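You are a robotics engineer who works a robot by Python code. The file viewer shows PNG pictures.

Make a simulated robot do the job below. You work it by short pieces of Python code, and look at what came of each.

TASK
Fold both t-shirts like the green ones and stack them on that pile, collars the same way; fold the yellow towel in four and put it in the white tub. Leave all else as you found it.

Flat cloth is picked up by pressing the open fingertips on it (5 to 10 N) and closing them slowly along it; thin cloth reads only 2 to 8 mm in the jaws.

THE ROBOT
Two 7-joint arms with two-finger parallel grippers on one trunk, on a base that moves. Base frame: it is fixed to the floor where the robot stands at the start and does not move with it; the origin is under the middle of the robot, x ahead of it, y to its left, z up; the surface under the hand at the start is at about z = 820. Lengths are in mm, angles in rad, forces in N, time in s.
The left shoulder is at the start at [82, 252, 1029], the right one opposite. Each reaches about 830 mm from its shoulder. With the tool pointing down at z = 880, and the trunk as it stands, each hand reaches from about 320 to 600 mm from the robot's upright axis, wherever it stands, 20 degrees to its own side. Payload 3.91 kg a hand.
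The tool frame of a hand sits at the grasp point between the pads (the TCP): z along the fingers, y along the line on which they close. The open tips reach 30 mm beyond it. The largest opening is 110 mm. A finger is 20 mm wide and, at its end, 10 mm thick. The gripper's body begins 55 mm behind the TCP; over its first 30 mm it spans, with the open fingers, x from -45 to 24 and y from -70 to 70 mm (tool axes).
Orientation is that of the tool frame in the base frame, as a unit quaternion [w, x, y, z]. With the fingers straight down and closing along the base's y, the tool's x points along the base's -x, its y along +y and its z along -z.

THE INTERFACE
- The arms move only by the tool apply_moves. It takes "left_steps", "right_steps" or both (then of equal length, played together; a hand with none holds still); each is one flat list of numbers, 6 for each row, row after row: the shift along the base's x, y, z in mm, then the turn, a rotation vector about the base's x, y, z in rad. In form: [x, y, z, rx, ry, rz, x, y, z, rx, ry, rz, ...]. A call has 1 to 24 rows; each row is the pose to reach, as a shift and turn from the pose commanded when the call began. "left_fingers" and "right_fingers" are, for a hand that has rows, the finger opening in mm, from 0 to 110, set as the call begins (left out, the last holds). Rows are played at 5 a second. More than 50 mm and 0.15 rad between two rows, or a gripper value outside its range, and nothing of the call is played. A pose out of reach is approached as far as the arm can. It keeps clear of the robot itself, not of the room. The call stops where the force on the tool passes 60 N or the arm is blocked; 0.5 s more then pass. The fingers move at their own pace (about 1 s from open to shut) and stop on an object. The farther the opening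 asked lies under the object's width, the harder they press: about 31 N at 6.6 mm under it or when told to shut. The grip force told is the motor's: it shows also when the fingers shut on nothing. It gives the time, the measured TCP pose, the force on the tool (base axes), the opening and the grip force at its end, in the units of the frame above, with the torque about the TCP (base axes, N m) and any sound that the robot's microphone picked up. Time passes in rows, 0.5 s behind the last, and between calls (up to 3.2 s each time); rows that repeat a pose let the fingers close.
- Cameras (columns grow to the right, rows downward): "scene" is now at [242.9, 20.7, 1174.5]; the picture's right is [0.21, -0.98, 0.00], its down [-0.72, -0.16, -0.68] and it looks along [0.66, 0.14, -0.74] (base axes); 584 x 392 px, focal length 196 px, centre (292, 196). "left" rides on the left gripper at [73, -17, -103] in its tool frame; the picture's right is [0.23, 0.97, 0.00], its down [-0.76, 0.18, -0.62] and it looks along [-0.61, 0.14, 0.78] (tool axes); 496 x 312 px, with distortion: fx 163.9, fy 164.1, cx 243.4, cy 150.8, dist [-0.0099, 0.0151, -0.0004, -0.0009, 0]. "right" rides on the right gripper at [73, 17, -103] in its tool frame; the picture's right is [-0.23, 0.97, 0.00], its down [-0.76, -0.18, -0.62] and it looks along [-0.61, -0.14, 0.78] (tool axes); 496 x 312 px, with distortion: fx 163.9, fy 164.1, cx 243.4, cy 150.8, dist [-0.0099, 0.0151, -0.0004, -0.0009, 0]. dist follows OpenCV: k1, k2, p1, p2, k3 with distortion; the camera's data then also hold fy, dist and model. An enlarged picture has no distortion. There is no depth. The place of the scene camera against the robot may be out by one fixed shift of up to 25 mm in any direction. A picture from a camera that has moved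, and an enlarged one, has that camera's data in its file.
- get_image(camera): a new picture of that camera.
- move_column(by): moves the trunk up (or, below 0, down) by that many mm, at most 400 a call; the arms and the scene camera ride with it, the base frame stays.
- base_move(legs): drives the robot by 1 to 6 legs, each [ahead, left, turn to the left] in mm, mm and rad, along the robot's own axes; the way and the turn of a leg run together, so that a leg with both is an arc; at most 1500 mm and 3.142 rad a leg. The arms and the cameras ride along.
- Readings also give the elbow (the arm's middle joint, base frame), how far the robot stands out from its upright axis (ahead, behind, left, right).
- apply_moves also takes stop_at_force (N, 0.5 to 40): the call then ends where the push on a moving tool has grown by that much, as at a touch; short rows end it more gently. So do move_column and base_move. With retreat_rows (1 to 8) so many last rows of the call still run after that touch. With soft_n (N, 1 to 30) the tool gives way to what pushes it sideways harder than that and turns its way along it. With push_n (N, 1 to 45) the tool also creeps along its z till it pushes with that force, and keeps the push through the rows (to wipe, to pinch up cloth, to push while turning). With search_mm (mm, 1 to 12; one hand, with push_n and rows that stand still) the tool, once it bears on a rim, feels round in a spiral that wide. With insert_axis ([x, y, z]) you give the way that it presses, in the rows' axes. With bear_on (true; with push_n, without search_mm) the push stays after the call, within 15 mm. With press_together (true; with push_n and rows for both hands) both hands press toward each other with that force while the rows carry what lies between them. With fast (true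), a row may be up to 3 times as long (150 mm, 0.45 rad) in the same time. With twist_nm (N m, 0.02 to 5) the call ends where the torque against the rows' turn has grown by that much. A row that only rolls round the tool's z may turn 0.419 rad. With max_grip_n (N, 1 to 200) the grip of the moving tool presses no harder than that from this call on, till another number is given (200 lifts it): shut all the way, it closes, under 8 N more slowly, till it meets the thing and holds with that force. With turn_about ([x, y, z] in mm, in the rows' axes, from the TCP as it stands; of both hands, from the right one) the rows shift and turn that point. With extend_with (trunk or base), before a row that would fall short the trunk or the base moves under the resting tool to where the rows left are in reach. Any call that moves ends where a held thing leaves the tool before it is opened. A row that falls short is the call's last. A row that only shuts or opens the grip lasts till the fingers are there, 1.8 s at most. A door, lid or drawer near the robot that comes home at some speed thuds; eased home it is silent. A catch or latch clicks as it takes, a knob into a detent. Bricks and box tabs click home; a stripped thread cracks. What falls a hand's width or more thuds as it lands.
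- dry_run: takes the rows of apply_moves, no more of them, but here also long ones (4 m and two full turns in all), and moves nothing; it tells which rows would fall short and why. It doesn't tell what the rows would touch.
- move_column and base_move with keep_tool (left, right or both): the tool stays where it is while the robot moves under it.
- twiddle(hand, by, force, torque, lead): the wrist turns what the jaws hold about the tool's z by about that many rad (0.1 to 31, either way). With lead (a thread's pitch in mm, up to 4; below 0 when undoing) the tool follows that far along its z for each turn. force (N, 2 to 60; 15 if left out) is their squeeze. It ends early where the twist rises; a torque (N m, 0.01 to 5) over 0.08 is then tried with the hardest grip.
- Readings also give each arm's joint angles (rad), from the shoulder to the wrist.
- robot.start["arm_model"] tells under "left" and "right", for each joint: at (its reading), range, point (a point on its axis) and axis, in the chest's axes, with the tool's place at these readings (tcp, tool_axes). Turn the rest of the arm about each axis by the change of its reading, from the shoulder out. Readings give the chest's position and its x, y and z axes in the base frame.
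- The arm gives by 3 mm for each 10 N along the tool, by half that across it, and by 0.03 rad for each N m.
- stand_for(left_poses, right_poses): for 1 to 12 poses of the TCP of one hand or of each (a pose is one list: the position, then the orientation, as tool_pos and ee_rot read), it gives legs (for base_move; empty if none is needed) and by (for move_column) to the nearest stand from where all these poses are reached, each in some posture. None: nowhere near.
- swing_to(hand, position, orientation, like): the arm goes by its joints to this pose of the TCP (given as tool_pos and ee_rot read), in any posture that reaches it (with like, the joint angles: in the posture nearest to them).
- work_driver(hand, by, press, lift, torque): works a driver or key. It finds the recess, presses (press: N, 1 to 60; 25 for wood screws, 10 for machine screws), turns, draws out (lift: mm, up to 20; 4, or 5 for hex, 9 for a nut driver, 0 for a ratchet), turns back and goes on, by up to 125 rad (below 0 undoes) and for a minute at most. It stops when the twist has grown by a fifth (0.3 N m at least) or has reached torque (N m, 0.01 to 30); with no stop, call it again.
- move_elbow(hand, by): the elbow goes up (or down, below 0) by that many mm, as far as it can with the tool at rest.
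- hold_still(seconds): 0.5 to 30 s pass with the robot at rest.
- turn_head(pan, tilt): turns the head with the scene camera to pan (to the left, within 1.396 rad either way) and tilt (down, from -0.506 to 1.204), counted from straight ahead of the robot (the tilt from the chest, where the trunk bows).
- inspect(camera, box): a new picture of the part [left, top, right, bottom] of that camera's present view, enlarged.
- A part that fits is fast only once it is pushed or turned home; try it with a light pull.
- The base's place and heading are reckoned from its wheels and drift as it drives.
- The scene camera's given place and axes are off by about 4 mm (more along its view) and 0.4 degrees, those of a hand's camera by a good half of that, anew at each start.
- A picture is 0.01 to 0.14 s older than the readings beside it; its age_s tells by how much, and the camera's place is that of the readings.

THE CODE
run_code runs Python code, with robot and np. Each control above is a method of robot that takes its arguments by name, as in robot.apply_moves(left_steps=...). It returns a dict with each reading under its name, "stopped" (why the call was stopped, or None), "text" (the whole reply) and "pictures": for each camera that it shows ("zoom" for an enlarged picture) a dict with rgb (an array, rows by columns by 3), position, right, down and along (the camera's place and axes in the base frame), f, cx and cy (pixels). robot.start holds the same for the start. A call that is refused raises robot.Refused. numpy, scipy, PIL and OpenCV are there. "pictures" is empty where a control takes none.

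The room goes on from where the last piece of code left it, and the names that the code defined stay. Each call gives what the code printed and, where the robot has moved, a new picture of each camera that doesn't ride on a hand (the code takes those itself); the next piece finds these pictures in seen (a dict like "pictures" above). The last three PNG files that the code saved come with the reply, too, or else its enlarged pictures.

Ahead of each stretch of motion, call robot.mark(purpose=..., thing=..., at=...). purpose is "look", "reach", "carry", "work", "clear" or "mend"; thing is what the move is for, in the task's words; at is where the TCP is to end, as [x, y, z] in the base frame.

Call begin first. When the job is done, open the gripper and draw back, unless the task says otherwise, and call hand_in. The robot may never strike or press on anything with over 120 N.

Request:
begin()

```text
The code runs in /workdir/runs/start0.
time_s: 0.0
left_tool_pos: [570.4, 202.0, 1066.6]
left_ee_rot: [-0.001, -0.002, 1.0, 0.002]
left_ft_force: [0.0, 0.0, 0.0]
left_ft_torque: [0.0, 0.0, 0.0]
left_finger_gap: 110.0
left_grip_force: 0.1
left_joint angles: [2.721, 0.531, -1.768, 1.326, 2.011, -1.777, 0.798]
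left_elbow: [342.0, 394.9, 1182.1]
right_tool_pos: [429.0, -253.1, 1043.0]
right_ee_rot: [0.0, 0.003, 1.0, 0.004]
right_ft_force: [0.0, 0.0, 0.0]
right_ft_torque: [0.0, 0.0, 0.0]
right_finger_gap: 110.0
right_grip_force: 0.0
right_joint angles: [0.19, 2.388, 0.749, 1.977, 2.318, -1.426, 0.829]
right_elbow: [204.2, -465.0, 1255.9]
trunk travel left (down, up): [-289.0, 225.0]
robot x, y, heading: [1.4, -2.3, 0.0]
stands out: [620.0, 320.0, 470.0, 550.0]
chest position: [66.0, -0.1, 1039.9]
chest axes: [[0.8273, 0.0, -0.5617], [0.0, 1.0, 0.0], [0.5617, 0.0, 0.8273]]
head pan, tilt: [0.215, 0.827]
at 0 s; pictures: scene
```

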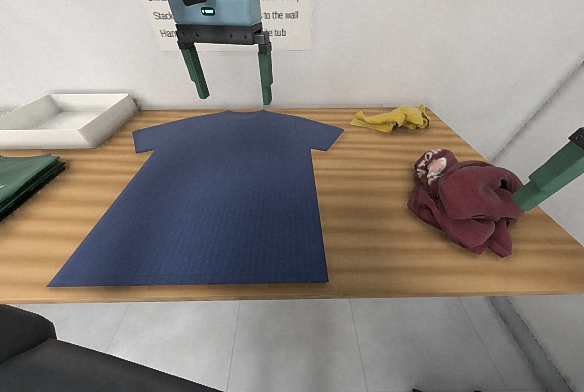

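```python
import numpy as np, cv2
from PIL import Image
print(robot.start.keys())
print({k:v for k,v in robot.start.items() if k not in ('pictures','text')})
def save(p,name,scale=2):
    im=Image.fromarray(np.asarray(p['rgb']).astype(np.uint8))
    if scale!=1: im=im.resize((im.width*scale,im.height*scale),Image.LANCZOS)
    im.save(name)
P={}
for c in ['scene','left','right']:
    r=robot.get_image(camera=c)
    P[c]=r['pictures'][c]
    print(c,{k:v for k,v in P[c].items() if k!='rgb'})
    save(P[c],c+'0.png')
```

```text
dict_keys(['stopped', 'text', 'time_s', 'left_tool_pos', 'left_ee_rot', 'left_ft_force', 'left_ft_torque', 'left_finger_gap', 'left_grip_force', 'left_joint angles', 'left_elbow', 'right_tool_pos', 'right_ee_rot', 'right_ft_force', 'right_ft_torque', 'right_finger_gap', 'right_grip_force', 'right_joint angles', 'right_elbow', 'trunk travel left (down, up)', 'robot x, y, heading', 'stands out', 'chest position', 'chest axes', 'head pan, tilt', 'pictures', 'arm_model'])
{'stopped': None, 'time_s': 0.0, 'left_tool_pos': [570.4, 202.0, 1066.6], 'left_ee_rot': [-0.001, -0.002, 1.0, 0.002], 'left_ft_force': [0.0, 0.0, 0.0], 'left_ft_torque': [0.0, 0.0, 0.0], 'left_finger_gap': 110.0, 'left_grip_force': 0.1, 'left_joint angles': [2.721, 0.531, -1.768, 1.326, 2.011, -1.777, 0.798], 'left_elbow': [342.0, 394.9, 1182.1], 'right_tool_pos': [429.0, -253.1, 1043.0], 'right_ee_rot': [0.0, 0.003, 1.0, 0.004], 'right_ft_force': [0.0, 0.0, 0.0], 'right_ft_torque': [0.0, 0.0, 0.0], 'right_finger_gap': 110.0, 'right_grip_force': 0.0, 'right_joint angles': [0.19, 2.388, 0.749, 1.977, 2.318, -1.426, 0.829], 'right_elbow': [204.2, -465.0, 1255.9], 'trunk travel left (down, up)': [-289.0, 225.0], 'robot x, y, heading': [1.4, -2.3, 0.0], 'stands out': [620.0, 320.0, 470.0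, 550.0], 'chest position': [66.0, -0.1, 1039.9], 'chest axes': [[0.8273, 0.0, -0.5617], [0.0, 1.0, 0.0], [0.5617, 0.0, 0.8273]], 'head pan, tilt': [0.215, 0.827], 'arm_model': {'left': {'at': [2.72114, 0.53093, -1.76819, 1.3268, 2.01062, -1.77727, 0.79709], 'range': [[-1.15192, 2.96706], [-0.40143, 2.56563], [-2.56563, 2.56563], [0.03491, 2.51327], [-2.86234, 2.86234], [-2.00713, 2.00713], [-3.00197, 3.00197]], 'point': [[20.0, 182.0, 0.0], [20.0, 252.0, 0.0], [55.1, 302.6, 78.6], [148.6, 395.1, 273.2], [200.8, 347.4, 347.7], [296.0, 201.5, 463.1], [326.8, 201.7, 417.5]], 'axis': [[0.0, -1.0, 0.0], [-0.9129, 0.0, 0.4082], [-0.352, -0.5063, -0.7872], [0.8546, 0.1691, -0.4909], [-0.4554, 0.6982, -0.5523], [-0.5895, -0.7014, -0.4006], [-0.5596, -0.0029, 0.8288]], 'slides': [False, False, False, False, False, False, False], 'tcp': [402.3, 202.1, 305.6], 'tool_axes': [[-0.8287, -0.0037, -0.5596], [-0.0047, 1.0, 0.0004], [0.5596, 0.0029, -0.8288]]}, 'right': {'at': [0.18937, 2.38778, 0.7484, 1.97816, 2.31867, -1.42576, 0.82921], 'range': [[-1.15192, 2.96706], [-0.40143, 2.56563], [-2.56563, 2.56563], [0.03491, 2.51327], [-2.86234, 2.86234], [-2.00713, 2.00713], [-3.00197, 3.00197]], 'point': [[20.0, -182.0, 0.0], [20.0, -252.0, 0.0], [6.3, -320.3, 71.5], [-6.7, -464.9, 256.1], [59.4, -406.4, 308.8], [192.0, -254.6, 363.8], [222.8, -254.2, 318.3]], 'axis': [[0.0, -1.0, 0.0], [-0.9821, 0.0, -0.1883], [-0.1373, -0.6845, 0.716], [-0.7628, 0.5342, 0.3644], [0.6346, 0.7267, 0.2631], [0.6098, -0.68, 0.4071], [0.5615, 0.0082, -0.8275]], 'slides': [False, False, False, False, False, False, False], 'tcp': [298.6, -253.1, 206.5], 'tool_axes': [[-0.8275, 0.0062, -0.5614], [0.0005, 0.9999, 0.0103], [0.5615, 0.0082, -0.8275]]}}}
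scene {'position': array([ 242.9,   20.7, 1174.5]), 'right': array([ 0.2124, -0.9772,  0.    ]), 'down': array([-0.7192, -0.1564, -0.6769]), 'along': array([ 0.6615,  0.1438, -0.736 ]), 'f': 195.7, 'cx': 292.0, 'cy': 196.0, 'age_s': 0.047}
left {'position': array([ 498.1,  184.6, 1169.4]), 'right': array([-0.2306,  0.9731,  0.0024]), 'down': array([0.7622, 0.1791, 0.622 ]), 'along': array([ 0.6048,  0.1452, -0.783 ]), 'f': 163.9, 'cx': 243.4, 'cy': 150.8, 'fy': 164.1, 'dist': array([-0.0099,  0.0151, -0.0004, -0.0009,  0.    ]), 'model': 'radial', 'age_s': 0.051}
right {'position': array([ 356. , -236.1, 1145.7]), 'right': array([0.2334, 0.9724, 0.0069]), 'down': array([ 0.7604, -0.1869,  0.6221]), 'along': array([ 0.6061, -0.1399, -0.783 ]), 'f': 163.9, 'cx': 243.4, 'cy': 150.8, 'fy': 164.1, 'dist': array([-0.0099,  0.0151, -0.0004, -0.0009,  0.    ]), 'model': 'radial', 'age_s': 0.04}
at 0 s; pictures: scene0.png, left0.png, right0.png
```

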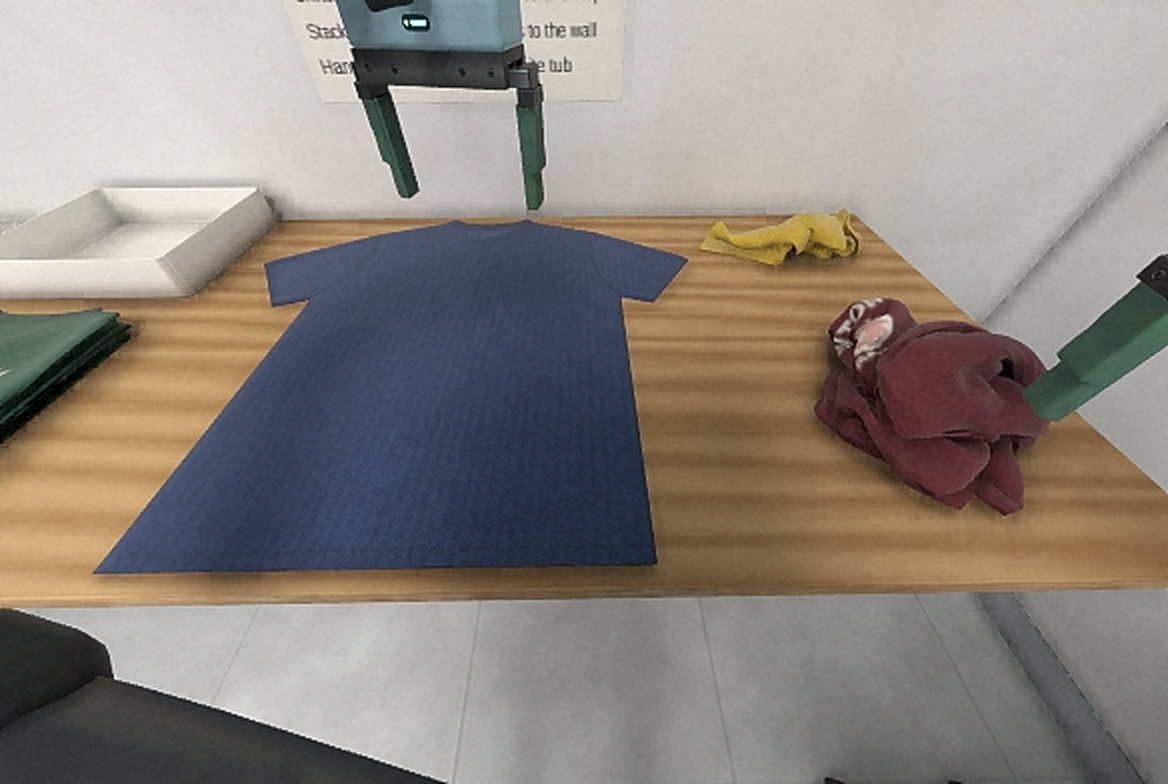

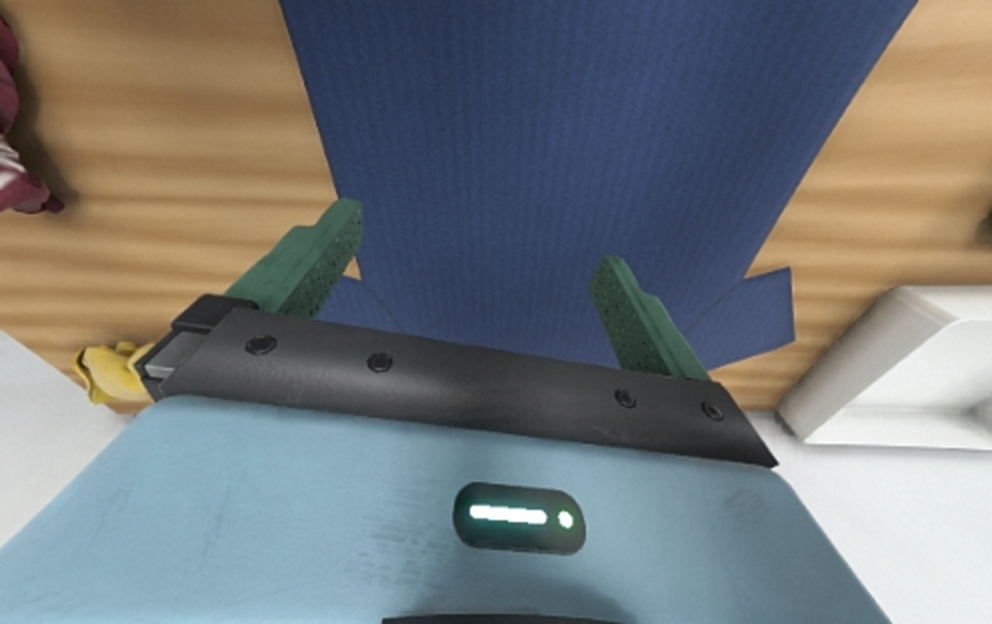

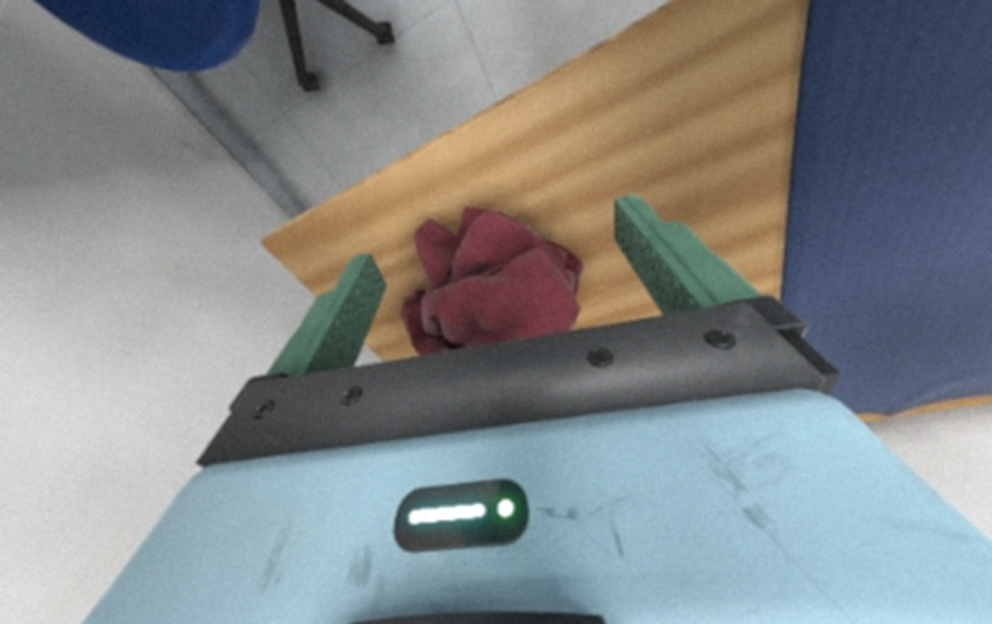

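```python
robot.mark(purpose="look",thing="green pile",at=[570,202,1066])
r=robot.turn_head(pan=0.85,tilt=0.6)
print(r['text'])
p=robot.get_image(camera='scene')['pictures']['scene']; P['s1']=p
save(p,'s1.png')
```

```text
time_s: 1.4
left_tool_pos: [570.4, 202.0, 1066.6]
left_ee_rot: [-0.001, -0.002, 1.0, 0.002]
left_ft_force: [0.0, 0.1, 0.0]
left_ft_torque: [-0.01, -0.01, 0.01]
left_finger_gap: 110.0
left_grip_force: 0.0
left_joint angles: [2.721, 0.531, -1.768, 1.326, 2.011, -1.777, 0.798]
left_elbow: [342.0, 394.9, 1182.1]
right_tool_pos: [429.0, -253.0, 1043.0]
right_ee_rot: [0.0, 0.003, 1.0, 0.004]
right_ft_force: [0.0, 0.0, 0.1]
right_ft_torque: [-0.01, 0.0, 0.0]
right_finger_gap: 110.0
right_grip_force: 0.1
right_joint angles: [0.19, 2.388, 0.749, 1.977, 2.32, -1.426, 0.829]
right_elbow: [204.2, -465.0, 1255.9]
trunk travel left (down, up): [-289.0, 225.0]
robot x, y, heading: [1.4, -2.3, 0.0]
stands out: [620.0, 320.0, 470.0, 550.0]
chest position: [66.0, -0.1, 1039.9]
chest axes: [[0.8273, 0.0, -0.5617], [0.0, 1.0, 0.0], [0.5617, 0.0, 0.8273]]
head pan, tilt: [0.852, 0.6]
at 1 s; pictures: scene, s1.png
```

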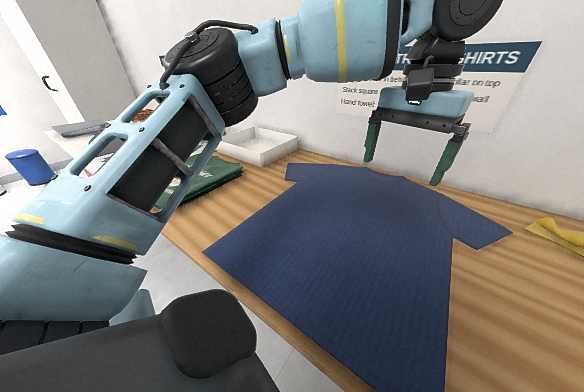

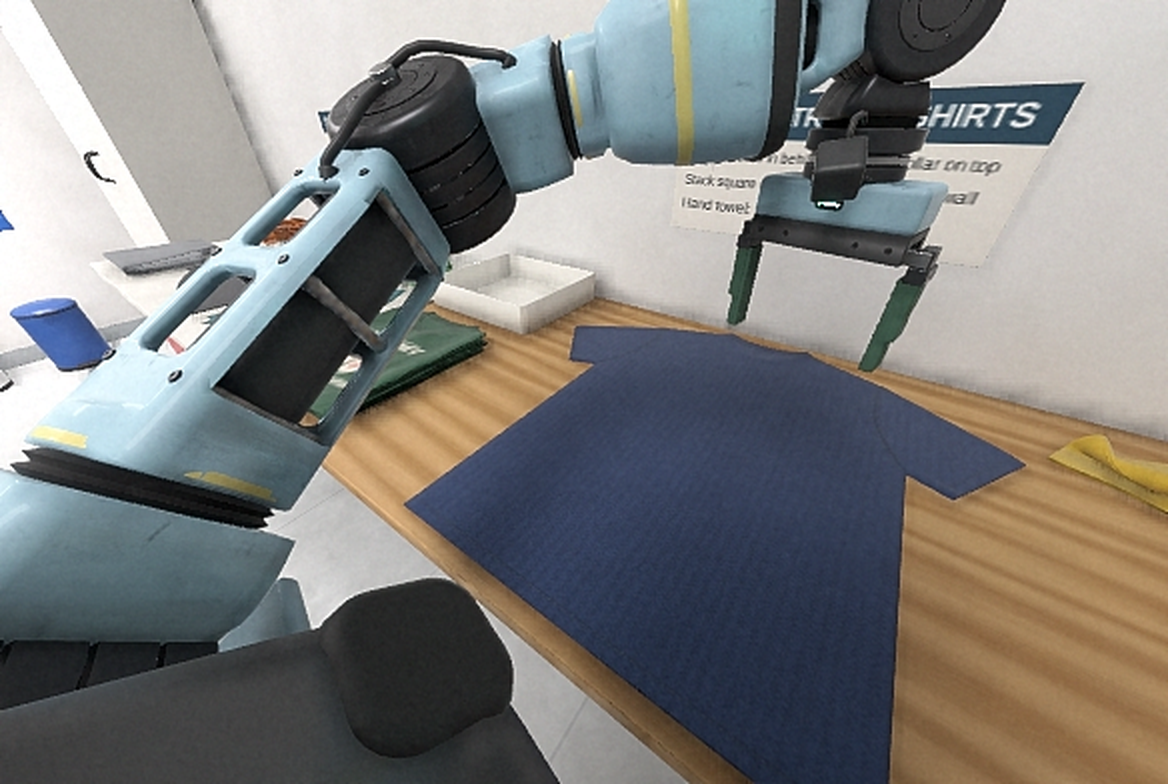

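```python
def ray(p,u,v):
    x=(u-p['cx'])/p['f']; y=(v-p['cy'])/p.get('fy',p['f'])
    if 'dist' in p and p['dist'] is not None:
        K=np.array([[p['f'],0,p['cx']],[0,p.get('fy',p['f']),p['cy']],[0,0,1]])
        x,y=cv2.undistortPoints(np.array([[[u,v]]],float),K,np.array(p['dist'],float))[0,0]
    return np.array(p['along'])+x*np.array(p['right'])+y*np.array(p['down'])
def px2w(p,u,v,z=820):
    d=ray(p,u,v); o=np.array(p['position']); return o+d*(z-o[2])/d[2]
def w2px(p,W):
    W=np.asarray(W,float); D=W-np.array(p['position'])
    zz=D@np.array(p['along']); x=D@np.array(p['right'])/zz; y=D@np.array(p['down'])/zz
    if 'dist' in p and p['dist'] is not None:
        k1,k2,p1,p2,k3=p['dist']; r2=x*x+y*y; rad=1+k1*r2+k2*r2**2+k3*r2**3
        x,y=x*rad+2*p1*x*y+p2*(r2+2*x*x), y*rad+p1*(r2+2*y*y)+2*p2*x*y
    u=p['cx']+p['f']*x; v=p['cy']+p.get('fy',p['f'])*y
    u=np.where(zz>1,u,-1e4)
    return u,v
def ortho(p,x0,x1,y0,y1,z=820,s=1.0,grid=100,name=None):
    # picture: up = +x, left = +y
    xs=np.arange(x1,x0,-1/s); ys=np.arange(y1,y0,-1/s)
    X,Y=np.meshgrid(xs,ys,indexing='ij')
    u,v=w2px(p,np.stack([X,Y,np.full_like(X,z)],-1))
    im=cv2.remap(np.asarray(p['rgb']).astype(np.uint8),u.astype(np.float32),v.astype(np.float32),cv2.INTER_CUBIC)
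    im=np.ascontiguousarray(im)
    if grid:
        ov=im.copy()
        for x in range(int(np.ceil(x0/grid))*grid,int(x1)+1,grid):
            r=int((x1-x)*s); cv2.line(ov,(0,r),(im.shape[1],r),(255,255,255),1)
        for y in range(int(np.ceil(y0/grid))*grid,int(y1)+1,grid):
            c=int((y1-y)*s); cv2.line(ov,(c,0),(c,im.shape[0]),(255,255,255),1)
        im=cv2.addWeighted(im,0.7,ov,0.3,0)
        for x in range(int(np.ceil(x0/grid))*grid,int(x1)+1,grid):
            cv2.putText(im,str(x),(2,int((x1-x)*s)-2),0,0.4,(0,255,255),1)
        for y in range(int(np.ceil(y0/grid))*grid,int(y1)+1,grid):
            cv2.putText(im,str(y),(int((y1-y)*s)+2,12),0,0.4,(0,255,255),1)
    if name: Image.fromarray(im).save(name)
    return im
ortho(P['scene'],100,1300,-700,1100,s=0.7,name='o0.png')
ortho(P['s1'],0,1300,-300,1500,s=0.7,name='o1.png')
z=robot.inspect(camera='scene',box=[320,20,560,160])['pictures']['zoom']; save(z,'z.png',1)
for n,(u,v) in dict(hemL=(47,286),hemR=(328,282),pitL=(154,151),pitR=(311,148),slL1=(132,132),slL2=(136,153),slR1=(344,129),slR2=(327,150),nL=(228,110),nR=(264,110),edgeL=(0,303),edgeR=(583,293),backR=(428,106),backL=(140,109)).items():
    print(n,px2w(P['scene'],u,v).round())
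```

```text
hemL [265. 459. 820.]
hemR [375. -15. 820.]
pitL [656. 551. 820.]
pitR [777.  75. 820.]
slL1 [741. 705. 820.]
slL2 [635. 598. 820.]
slR1 [921. -23. 820.]
slR2 [777.  24. 820.]
nL [977. 451. 820.]
nR [1009.  306.  820.]
edgeL [227. 507. 820.]
edgeR [ 448. -438.  820.]
backR [1194. -366.  820.]
backL [908. 813. 820.]
at 1 s; pictures: o0.png, o1.png, z.png
```

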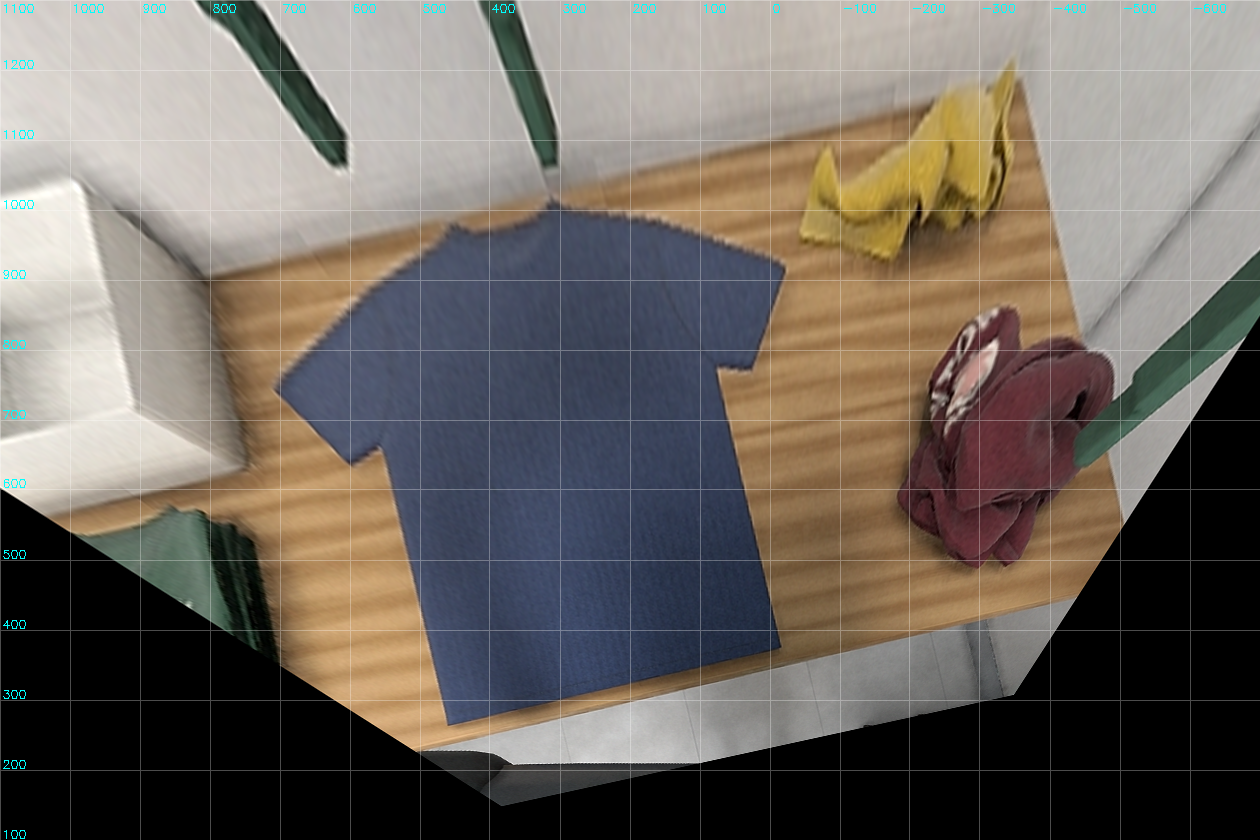

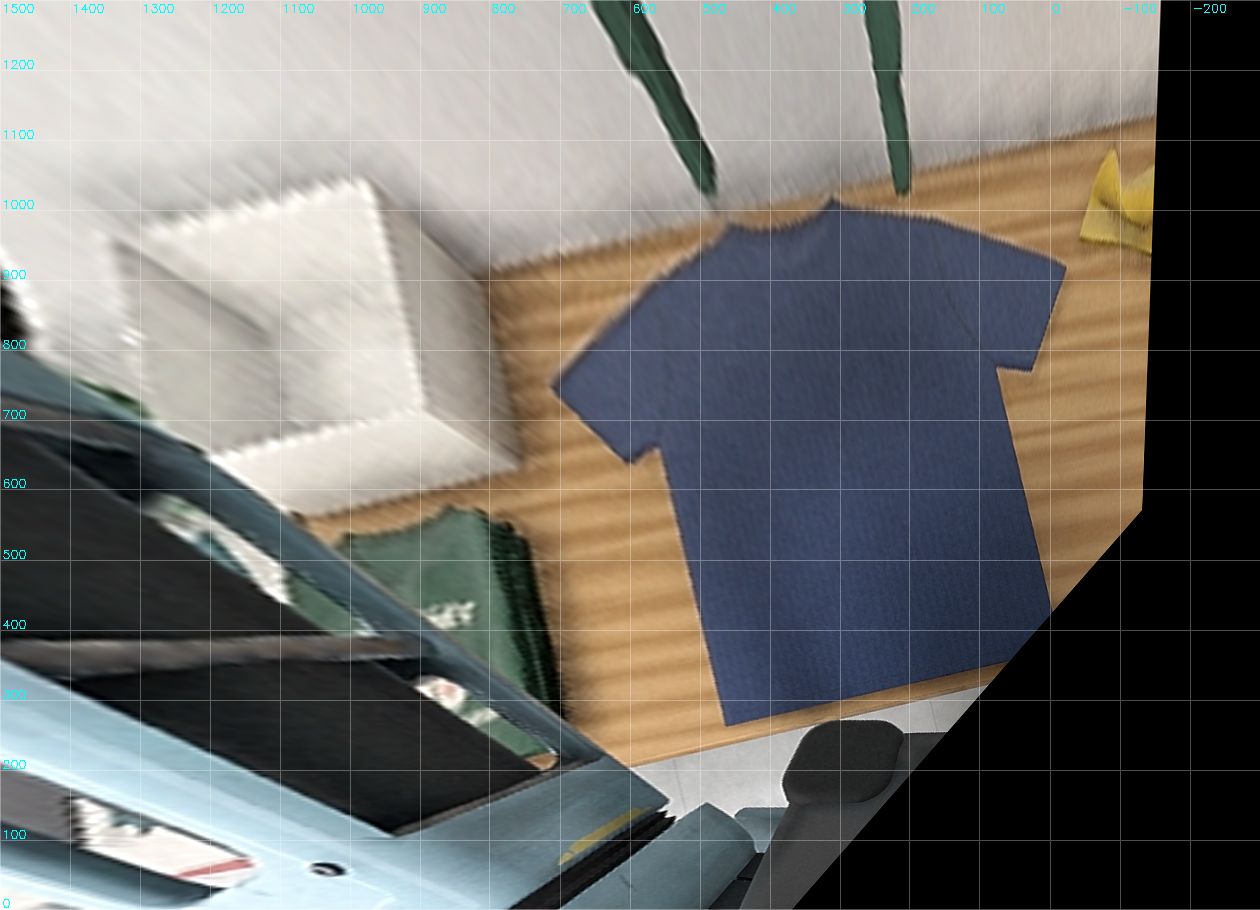

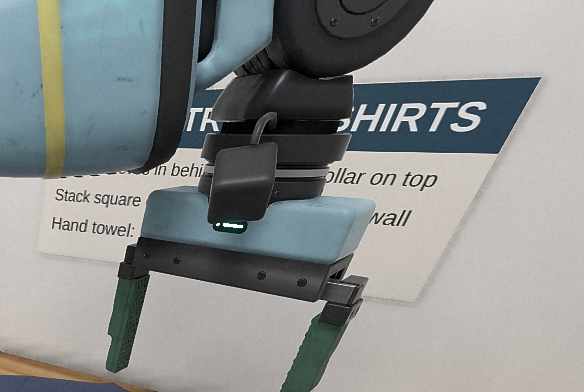

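```python
import time
from scipy.spatial.transform import Rotation as Ro
TH=0.23
A=np.array([np.cos(TH),np.sin(TH),0]); B=np.array([-np.sin(TH),np.cos(TH),0]); Z=np.array([0,0,1.])
def T(a,b,z): return a*A+b*B+z*Z
def toT(p): p=np.asarray(p,float); return np.array([p@A,p@B,p[2]])
R0=Ro.from_quat([0,1,0,0])
def q2R(q): return Ro.from_quat([q[1],q[2],q[3],q[0]])
def R2q(R): q=R.as_quat(); return [q[3],q[0],q[1],q[2]]
def ori(yaw=0,pitch=0,roll=0):
    # yaw about z in table frame; pitch>0: fingers point ahead(+a); roll>0: fingers point left(+b)
    return Ro.from_rotvec(Z*TH)*Ro.from_rotvec([roll,0,0])*Ro.from_rotvec([0,-pitch,0])*Ro.from_rotvec(Z*yaw)*R0
def pose(a,b,z,**k): return [float(x) for x in list(T(a,b,z))+R2q(ori(**k))]
for a in [600,700,800,900,1000]:
  for pit in [0,0.5]:
    r=robot.stand_for(left_poses=[pose(a,300,850,pitch=pit)])
    print(a,pit,{k:v for k,v in r.items() if k!='pictures'} if r else r)
print(robot.stand_for(left_poses=[pose(1000,380,850),pose(400,380,850)]))
```

```text
600 0 {'stopped': None, 'text': 'legs: []\nby: 0.0', 'legs': [], 'by': 0.0}
600 0.5 {'stopped': None, 'text': 'legs: []\nby: 0.0', 'legs': [], 'by': 0.0}
700 0 {'stopped': None, 'text': 'legs: [[75.0, 0.0, 0.0]]\nby: 0.0', 'legs': [[75.0, 0.0, 0.0]], 'by': 0.0}
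700 0.5 {'stopped': None, 'text': 'legs: []\nby: 0.0', 'legs': [], 'by': 0.0}
800 0 {'stopped': None, 'text': 'legs: [[150.0, 75.0, 0.0]]\nby: 0.0', 'legs': [[150.0, 75.0, 0.0]], 'by': 0.0}
800 0.5 {'stopped': None, 'text': 'legs: [[75.0, 0.0, 0.0]]\nby: 0.0', 'legs': [[75.0, 0.0, 0.0]], 'by': 0.0}
900 0 {'stopped': None, 'text': 'legs: [[150.0, 150.0, 0.0], [0.0, 0.0, -0.262]]\nby: 0.0', 'legs': [[150.0, 150.0, 0.0], [0.0, 0.0, -0.262]], 'by': 0.0}
900 0.5 {'stopped': None, 'text': 'legs: [[150.0, 75.0, 0.0]]\nby: 0.0', 'legs': [[150.0, 75.0, 0.0]], 'by': 0.0}
1000 0 {'stopped': None, 'text': 'legs: [[150.0, 150.0, 0.0], [0.0, 0.0, -0.524]]\nby: 100.0', 'legs': [[150.0, 150.0, 0.0], [0.0, 0.0, -0.524]], 'by': 100.0}
1000 0.5 {'stopped': None, 'text': 'legs: [[150.0, 150.0, 0.0], [0.0, 0.0, -0.262]]\nby: 0.0', 'legs': [[150.0, 150.0, 0.0], [0.0, 0.0, -0.262]], 'by': 0.0}
{'stopped': None, 'text': 'legs: None\nby: None', 'legs': None, 'by': None, 'pictures': {}}
at 1 s; pictures: scene
```

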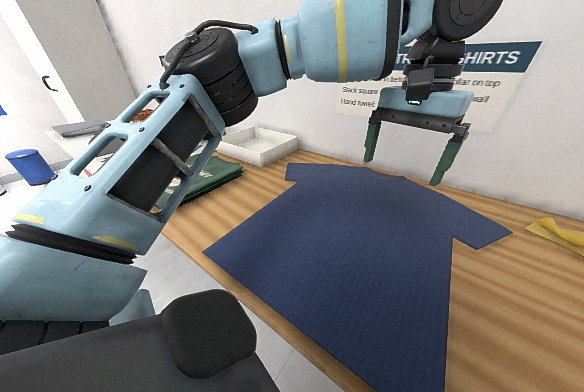

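```python
AM=robot.start['arm_model']
S=dict(robot.start)
def upd(r):
    for k,v in r.items():
        if k not in('pictures','text'): S[k]=v
    return r
def fk(h,q,full=False):
    m=AM[h]; R=np.eye(3); t=np.zeros(3); pts=[]; axs=[]
    for i in range(7):
        p=R@np.array(m['point'][i])+t; ax=R@np.array(m['axis'][i]); ax/=np.linalg.norm(ax)
        pts.append(p); axs.append(ax)
        Ri=Ro.from_rotvec(ax*(q[i]-m['at'][i])).as_matrix()
        R=Ri@R; t=Ri@(t-p)+p
    tcp=R@np.array(m['tcp'])+t; Rt=R@np.array(m['tool_axes']).T
    return (tcp,Rt,pts,axs) if full else (tcp,Rt)
print(fk('left',[0]*7,True))
C=np.array(S['chest axes']).T; c0=np.array(S['chest position'])
print(C@fk('left',S['left_joint angles'])[0]+c0, C@fk('left',S['left_joint angles'])[1])
def rowto(h,pos,R):
    return [float(x) for x in list(np.array(pos)-np.array(S[h+'_tool_pos']))+list((R*q2R(S[h+'_ee_rot']).inv()).as_rotvec())]
for pos,pit in [((700,250,850),0),((800,250,850),0.5),((250,100,850),0),((200,0,850),-0.3),((300,-100,850),0)]:
    r=robot.dry_run(left_steps=rowto('left',pos,Ro.from_rotvec([0,-pit,0])*R0))
    print(pos,pit,r['text'])
```

```text
(array([  19.98705405,  252.08788182, -830.00352252]), array([[-9.99954765e-01,  1.58334372e-05,  3.80833963e-05],
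       [-1.31210162e-05,  1.00001112e+00, -1.08252181e-04],
       [-8.33073377e-05, -4.66111504e-05, -1.00003500e+00]]), [array([ 20., 182.,   0.]), array([ 20., 252.,   0.]), array([ 20.03916044, 252.04827314, -99.85152045]), array([  50.12400835,  252.02574254, -332.79477839]), array([  20.08899777,  252.05131817, -431.02042415]), array([  20.04692879,  252.06477017, -639.9869479 ]), array([  20.0267202 ,  252.09378312, -695.01456597])], [array([ 0., -1.,  0.]), array([ 1.00000000e+00,  0.00000000e+00, -2.57310009e-05]), array([3.14911703e-05, 1.99297597e-05, 9.99999999e-01]), array([ 9.20171445e-06, -1.00000000e+00,  2.18796198e-05]), array([4.19024664e-05, 1.70295845e-05, 9.99999999e-01]), array([-5.87239590e-06, -1.00000000e+00,  9.22928553e-06]), array([-3.80820633e-05,  1.08248391e-04,  9.99999993e-01])])
[ 570.61673836  202.02938575 1066.8356369 ] [[-0.99990412 -0.00517948 -0.0025657 ]
 [-0.00521332  0.99999571  0.00192367]
 [ 0.0025102   0.00199846 -0.99999595]]
(700, 250, 850) 0 every row is in reach
(800, 250, 850) 0.5 every row is in reach
(250, 100, 850) 0 left hand would fall short: row 1 (row 1: joint 4 at its end (1 is at the shoulder); short by 54.0 mm and 0.0 rad; the last pose is in reach with the trunk moved by 150.0 mm; with extend_with the robot looks for a place from which the rows are in reach)
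(200, 0, 850) -0.3 left hand would fall short: row 1 (row 1: the arm would meet the robot's body; short by 82.0 mm and 0.052 rad; the last pose is in reach with the trunk moved by 50.0 mm; with extend_with the robot looks for a place from which the rows are in reach)
(300, -100, 850) 0 every row is in reach
at 1 s; pictures: scene
```

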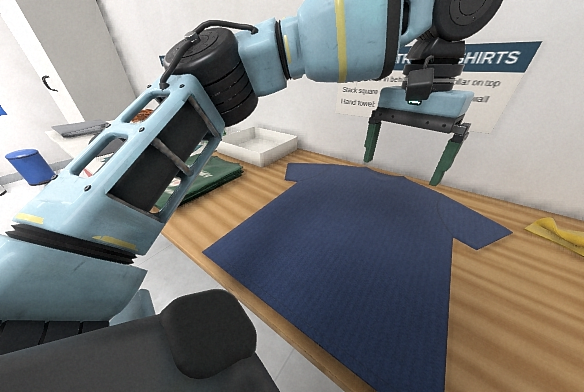

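```python
def sf(**k):
    r=robot.stand_for(**k)
    if r['legs'] is None: return None
    x=np.array(S['robot x, y, heading'][:2]+[0]); h=S['robot x, y, heading'][2]
    for l in r['legs']:
        x=x+Ro.from_rotvec(Z*h).apply([l[0],l[1],0]); h+=l[2]
    return toT(x)[:2].round(), round(h-TH,2), r['by']
t=time.time()
for a in [950,1000,1050,1100,1150,1200]:
    print(a,sf(left_poses=[pose(a,300,850,pitch=0.5)]), sf(left_poses=[pose(a,300,850,pitch=0.5)],right_poses=[pose(a,0,850,pitch=0.5)]))
print(time.time()-t)
for an in [390,420,450]:
  for af in [840,870]:
    print(an,af,sf(left_poses=[pose(af,490,850,pitch=0.4),pose(af,265,1050,pitch=0.6),pose(af,40,860,pitch=0.6,roll=-0.4)],
       right_poses=[pose(an,370,850),pose(an,265,950),pose(an,160,860)]))
print(time.time()-t)
```

```text
950 (array([220., -54.]), -0.23, 0.0) (array([254.,  92.]), 0.03, 0.0)
1000 (array([181., 109.]), -0.49, 0.0) (array([254.,  92.]), 0.03, 0.0)
1050 (array([181., 109.]), -0.75, 100.0) None
1100 None None
1150 None None
1200 None None
1.80191969871521
390 840 (array([159., 345.]), -0.49, 100.0)
390 870 (array([176., 418.]), -0.75, 100.0)
420 840 (array([159., 345.]), -0.49, 100.0)
420 870 (array([176., 418.]), -0.75, 100.0)
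450 840 (array([159., 345.]), -0.49, 100.0)
450 870 (array([176., 418.]), -0.75, 100.0)
3.3644585609436035
at 1 s; pictures: scene
```

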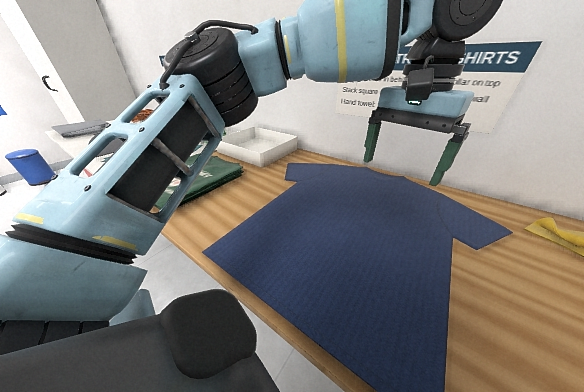

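```python
robot.mark(purpose="reach",thing="blue t-shirt",at=[570,202,1166])
r=upd(robot.move_column(by=100)); print(r['text'])
```

```text
time_s: 3.2
left_tool_pos: [570.8, 201.9, 1165.2]
left_ee_rot: [-0.001, -0.002, 1.0, 0.0]
left_ft_force: [0.3, 0.0, 0.2]
left_ft_torque: [0.0, 0.04, 0.0]
left_finger_gap: 110.0
left_grip_force: 0.1
left_joint angles: [2.354, 0.487, -1.337, 1.232, 1.712, -2.007, 0.812]
left_elbow: [357.9, 382.0, 1222.0]
right_tool_pos: [429.3, -252.9, 1142.1]
right_ee_rot: [0.001, 0.003, 1.0, 0.005]
right_ft_force: [0.2, 0.0, 0.0]
right_ft_torque: [-0.01, 0.02, 0.0]
right_finger_gap: 110.0
right_grip_force: 0.1
right_joint angles: [0.086, 2.447, 0.691, 1.916, 2.356, -1.393, 0.764]
right_elbow: [192.2, -450.0, 1363.0]
trunk travel left (down, up): [-389.0, 125.0]
robot x, y, heading: [1.5, -2.3, 0.0]
stands out: [620.0, 300.0, 460.0, 530.0]
chest position: [48.5, -0.0, 1134.7]
chest axes: [[0.8846, 0.0, -0.4663], [0.0, 1.0, 0.0], [0.4663, 0.0, 0.8846]]
head pan, tilt: [0.852, 0.6]
at 3 s; pictures: scene
```

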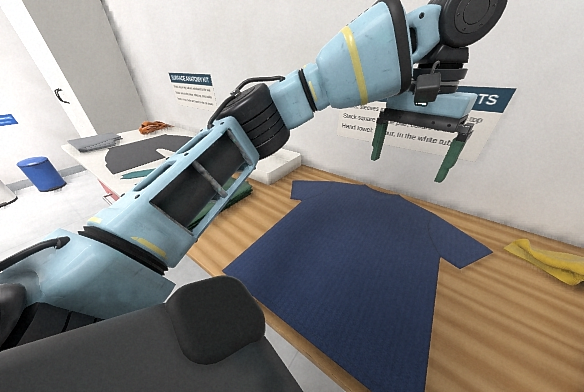

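```python
r=robot.get_image(camera='scene'); p=r['pictures']['scene']; print({k:v for k,v in r.items() if k!='pictures'}); print(p['position'],p['along'])
z=robot.inspect(camera='scene',box=[325,70,525,200])['pictures']['zoom']; save(z,'z.png',2)
print({k:S[k] for k in ['chest position','robot x, y, heading','left_tool_pos','right_tool_pos']})
```

```text
{'stopped': None, 'text': 'taken', 'taken': ''}
[ 191.4   82.8 1301.4] [ 0.5439  0.6207 -0.5648]
{'chest position': [48.5, -0.0, 1134.7], 'robot x, y, heading': [1.5, -2.3, 0.0], 'left_tool_pos': [570.8, 201.9, 1165.2], 'right_tool_pos': [429.3, -252.9, 1142.1]}
at 3 s; pictures: z.png
```

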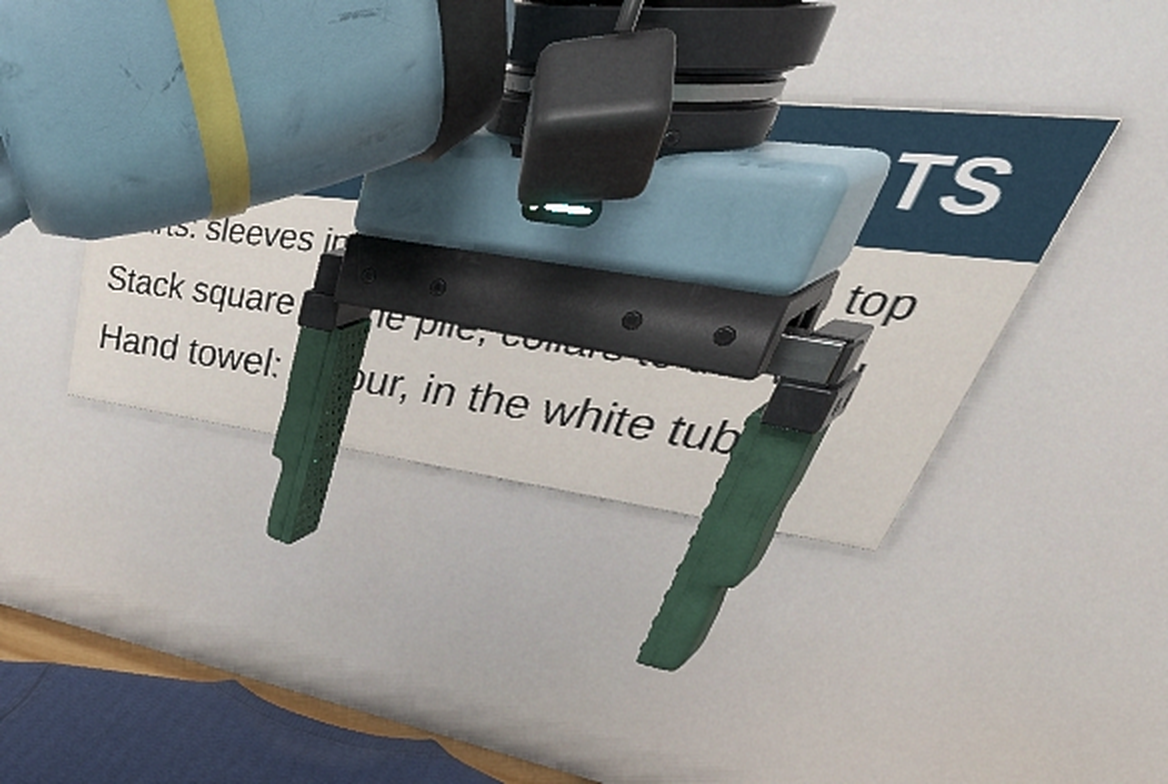

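```python
P['s2']=p
def orthoT(p,a0,a1,b0,b1,z=820,s=1.0,grid=100,name=None):
    q=dict(p)
    for k in ['position','right','down','along']: q[k]=toT(p[k])
    return ortho(q,a0,a1,b0,b1,z,s,grid,name)
pl=robot.get_image(camera='left')['pictures']['left']; pr=robot.get_image(camera='right')['pictures']['right']
orthoT(pl,300,1200,-700,1000,s=0.7,name='a.png'); orthoT(pr,300,1200,-700,1000,s=0.7,name='b.png'); orthoT(p,300,1200,-700,1000,s=0.7,name='c.png')
for nm,pp,st in [('s0',P['scene'],robot.start),('s1',P['s1'],robot.start),('s2',p,S)]:
    R=q2R(st['left_ee_rot']); t=np.array(st['left_tool_pos'])
    print(nm,[np.round(w2px(pp,t+R.apply([0,y,30])),1) for y in (60,-60)])
```

```text
s0 [array([199.6,  96.1]), array([263.4, 102.1])]
s1 [array([364.1, 159.5]), array([429.7, 182.5])]
s2 [array([371.5, 157.9]), array([435.2, 179. ])]
at 3 s; pictures: a.png, b.png, c.png
```

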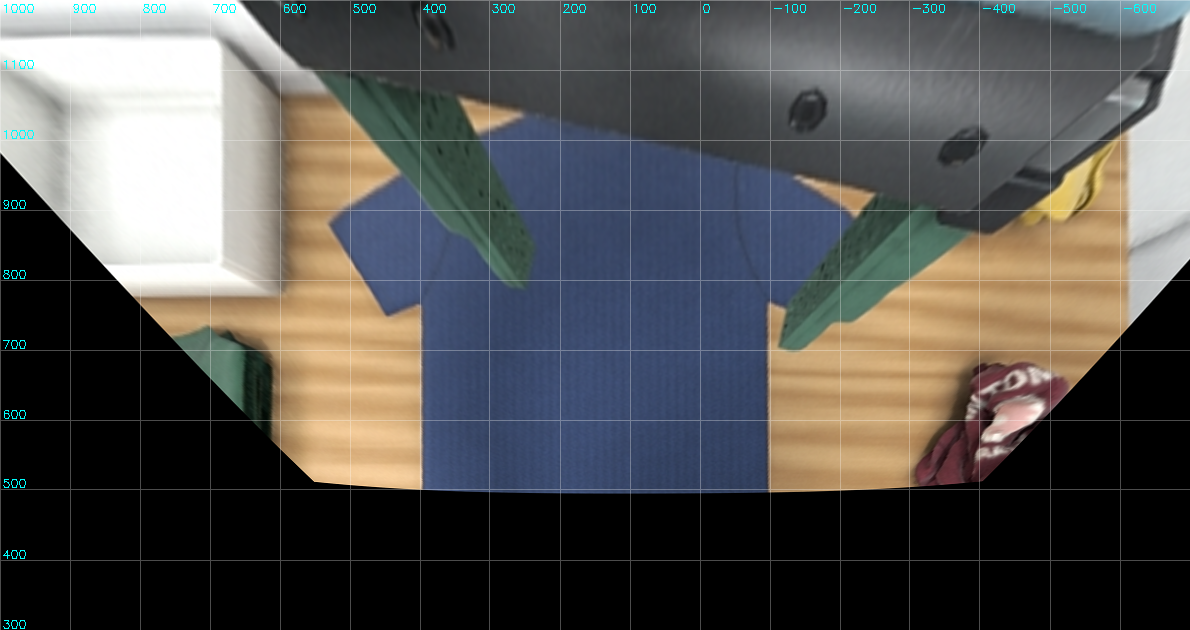

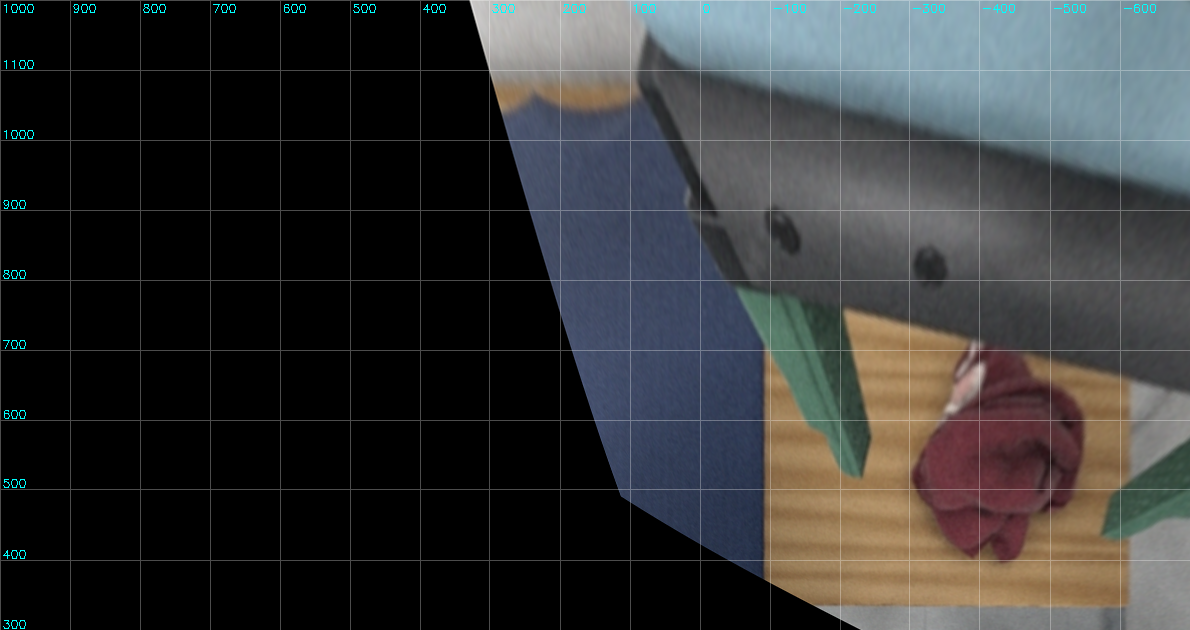

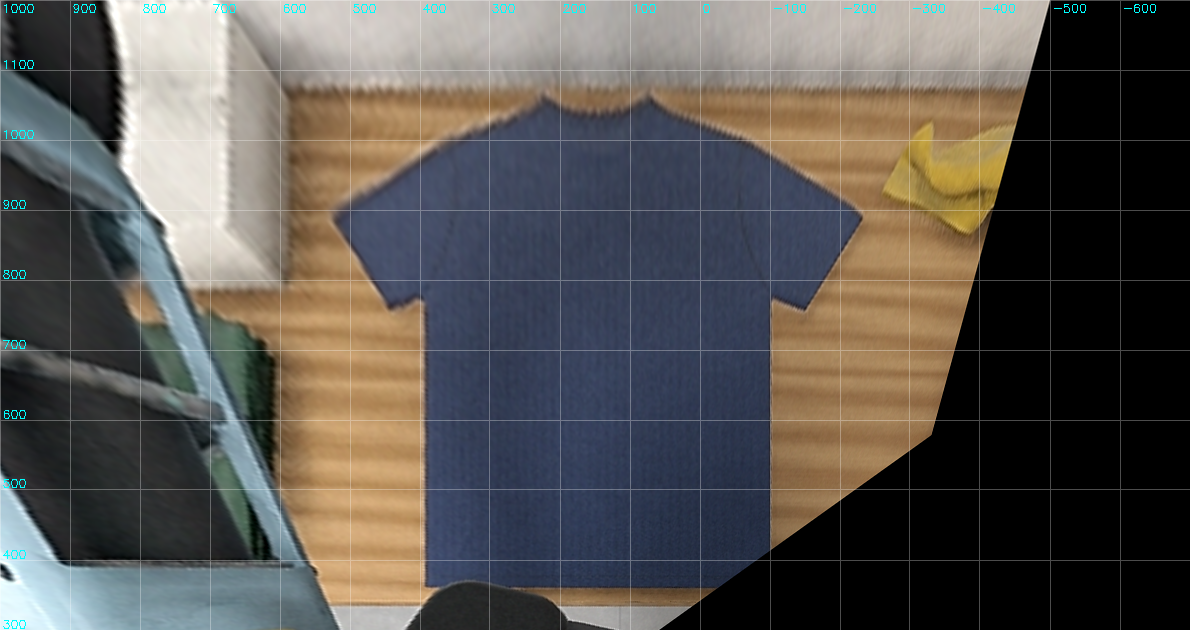

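```python
from scipy.optimize import least_squares
def basepose(S=None):
    S=S or globals()['S']
    x,y,h=S['robot x, y, heading']; return np.array([x,y,0.]),h
def chest_rel():
    o,h=basepose(); Rb=Ro.from_rotvec(Z*h).as_matrix()
    return Rb.T@(np.array(S['chest position'])-o), Rb.T@np.array(S['chest axes']).T
def chest_at(stand=None):
    if stand is None: return np.array(S['chest position']),np.array(S['chest axes']).T
    c,Cm=chest_rel(); Rb=Ro.from_rotvec(Z*(stand[2]+TH)).as_matrix()
    return T(stand[0],stand[1],0)+Rb@c, Rb@Cm
LIM=np.array(AM['left']['range'])
def rod(ax,t):
    K=np.array([[0,-ax[2],ax[1]],[ax[2],0,-ax[0]],[-ax[1],ax[0],0]]); return np.eye(3)+np.sin(t)*K+(1-np.cos(t))*K@K
MM={h:(np.array(AM[h]['point']),np.array(AM[h]['axis'])/np.linalg.norm(AM[h]['axis'],axis=1)[:,None],np.array(AM[h]['at']),np.array(AM[h]['tcp']),np.array(AM[h]['tool_axes']).T) for h in AM}
def fk2(h,q):
    P_,A_,at,tc,Rt=MM[h]; R=np.eye(3); t=np.zeros(3); pts=np.zeros((7,3)); axs=np.zeros((7,3))
    for i in range(7):
        p=R@P_[i]+t; ax=R@A_[i]; pts[i]=p; axs[i]=ax
        Ri=rod(ax,q[i]-at[i]); R=Ri@R; t=Ri@(t-p)+p
    return R@tc+t,R@Rt,pts,axs
def ik(h,pos,R,q0,stand=None,it=60,mg=0.05):
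    c,Cm=chest_at(stand); pt=Cm.T@(np.array(pos)-c); Rt=Cm.T@R.as_matrix()
    q=np.array(q0,float); lo=LIM[:,0]+mg; hi=LIM[:,1]-mg
    for k in range(it):
        p,Rm,pts,axs=fk2(h,q)
        e=np.r_[(pt-p)/300,Ro.from_matrix(Rt@Rm.T).as_rotvec()]
        if np.linalg.norm(e)<2e-3: break
        J=np.vstack([np.cross(axs,p-pts).T/300,axs.T])
        act=np.ones(7)
        for _ in range(2):
            Ja=J*act; dq=Ja.T@np.linalg.solve(Ja@Ja.T+3e-3*np.eye(6),e)
            bad=((q<=lo+1e-6)&(dq<0))|((q>=hi-1e-6)&(dq>0))
            if not bad.any(): break
            act[bad]=0
        dq*=min(1,0.3/np.abs(dq).max()); q=np.clip(q+dq,lo,hi)
    return q,np.linalg.norm(e)*300,c+Cm@pts[3]
def equiv(pos,R,stand):
    if stand is None: return np.array(pos),R
    o,h=basepose(); D=Ro.from_rotvec(Z*(h-(stand[2]+TH)))
    return o+D.apply(np.array(pos)-T(stand[0],stand[1],0)),D*R
def W(a,b,z,yaw=0,pitch=0,roll=0): return (T(a,b,z),ori(yaw,pitch,roll))
def dry(stand=None,**hs):
    k={}
    for h,ps in hs.items():
        k[h+'_steps']=sum([rowto(h,*equiv(p,R,stand)) for p,R in ps],[])
    return robot.dry_run(**k)['text']
for st in [(160,345,-0.49),(160,280,-0.25),(150,200,0),(180,200,0),(170,250,-0.15)]:
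    L=[W(865,500,850,pitch=0.45),W(865,400,1030,pitch=0.55,roll=-0.1),W(865,275,1070,pitch=0.6,roll=-0.2),W(865,150,1030,pitch=0.6,roll=-0.35),W(865,50,860,pitch=0.6,roll=-0.5)]
    Rr=[W(400,380,850),W(400,340,920),W(400,275,950),W(400,220,920),W(400,170,860)]
    print(st,dry(st,left=L)); print('   ',dry(st,right=Rr)); print('   ',dry(st,left=L,right=Rr))
```

```text
(160, 345, -0.49) every row is in reach
    right hand would fall short: row 1, 2, 3, 4, 5 (row 1: joint 2 at its end (1 is at the shoulder); short by 332.0 mm and 0.314 rad; another posture of the arm reaches the last pose; with extend_with the robot looks for a place from which the rows are in reach)
    right hand would fall short: row 1, 2, 3, 4, 5 (row 1: joint 2 at its end (1 is at the shoulder); short by 332.0 mm and 0.314 rad; another posture of the arm reaches the last pose; with extend_with the robot looks for a place from which the rows are in reach)
(160, 280, -0.25) every row is in reach
    right hand would fall short: row 1, 2, 3, 4, 5 (row 1: joint 2 at its end (1 is at the shoulder); short by 341.0 mm and 0.157 rad; another posture of the arm reaches the last pose; with extend_with the robot looks for a place from which the rows are in reach)
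    right hand would fall short: row 1, 2, 3, 4, 5 (row 1: joint 2 at its end (1 is at the shoulder); short by 341.0 mm and 0.157 rad; another posture of the arm reaches the last pose; with extend_with the robot looks for a place from which the rows are in reach)
(150, 200, 0) left hand would fall short: row 5 (row 5: the arm would meet the robot's body; short by 29.0 mm and 0.017 rad; the last pose is in reach with the trunk moved by -50.0 mm; with extend_with the robot looks for a place from which the rows are in reach)
    right hand would fall short: row 1, 2, 3, 4, 5 (row 1: joint 2 at its end (1 is at the shoulder); short by 355.0 mm and 0.0 rad; another posture of the arm reaches the last pose; with extend_with the robot looks for a place from which the rows are in reach)
    left hand would fall short: row 5 (row 5: the arm would meet the robot's body; short by 29.0 mm and 0.017 rad; the last pose is in reach with the trunk moved by -50.0 mm; with extend_with the robot looks for a place from which the rows are in reach)
right hand would fall short: row 1, 2, 3, 4, 5 (row 1: joint 2 at its end (1 is at the shoulder); short by 355.0 mm and 0.0 rad; another posture of the arm reaches the last pose; with extend_with the robot looks for a place from which the rows are in reach)
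(180, 200, 0) every row is in reach
    right hand would fall short: row 1, 2, 3, 4, 5 (row 1: joint 2 at its end (1 is at the shoulder); short by 361.0 mm and 0.0 rad; another posture of the arm reaches the last pose; with extend_with the robot looks for a place from which the rows are in reach)
    right hand would fall short: row 1, 2, 3, 4, 5 (row 1: joint 2 at its end (1 is at the shoulder); short by 361.0 mm and 0.0 rad; another posture of the arm reaches the last pose; with extend_with the robot looks for a place from which the rows are in reach)
(170, 250, -0.15) every row is in reach
    right hand would fall short: row 1, 2, 3, 4, 5 (row 1: joint 2 at its end (1 is at the shoulder); short by 347.0 mm and 0.105 rad; another posture of the arm reaches the last pose; with extend_with the robot looks for a place from which the rows are in reach)
    right hand would fall short: row 1, 2, 3, 4, 5 (row 1: joint 2 at its end (1 is at the shoulder); short by 347.0 mm and 0.105 rad; another posture of the arm reaches the last pose; with extend_with the robot looks for a place from which the rows are in reach)
at 3 s; pictures: scene
```

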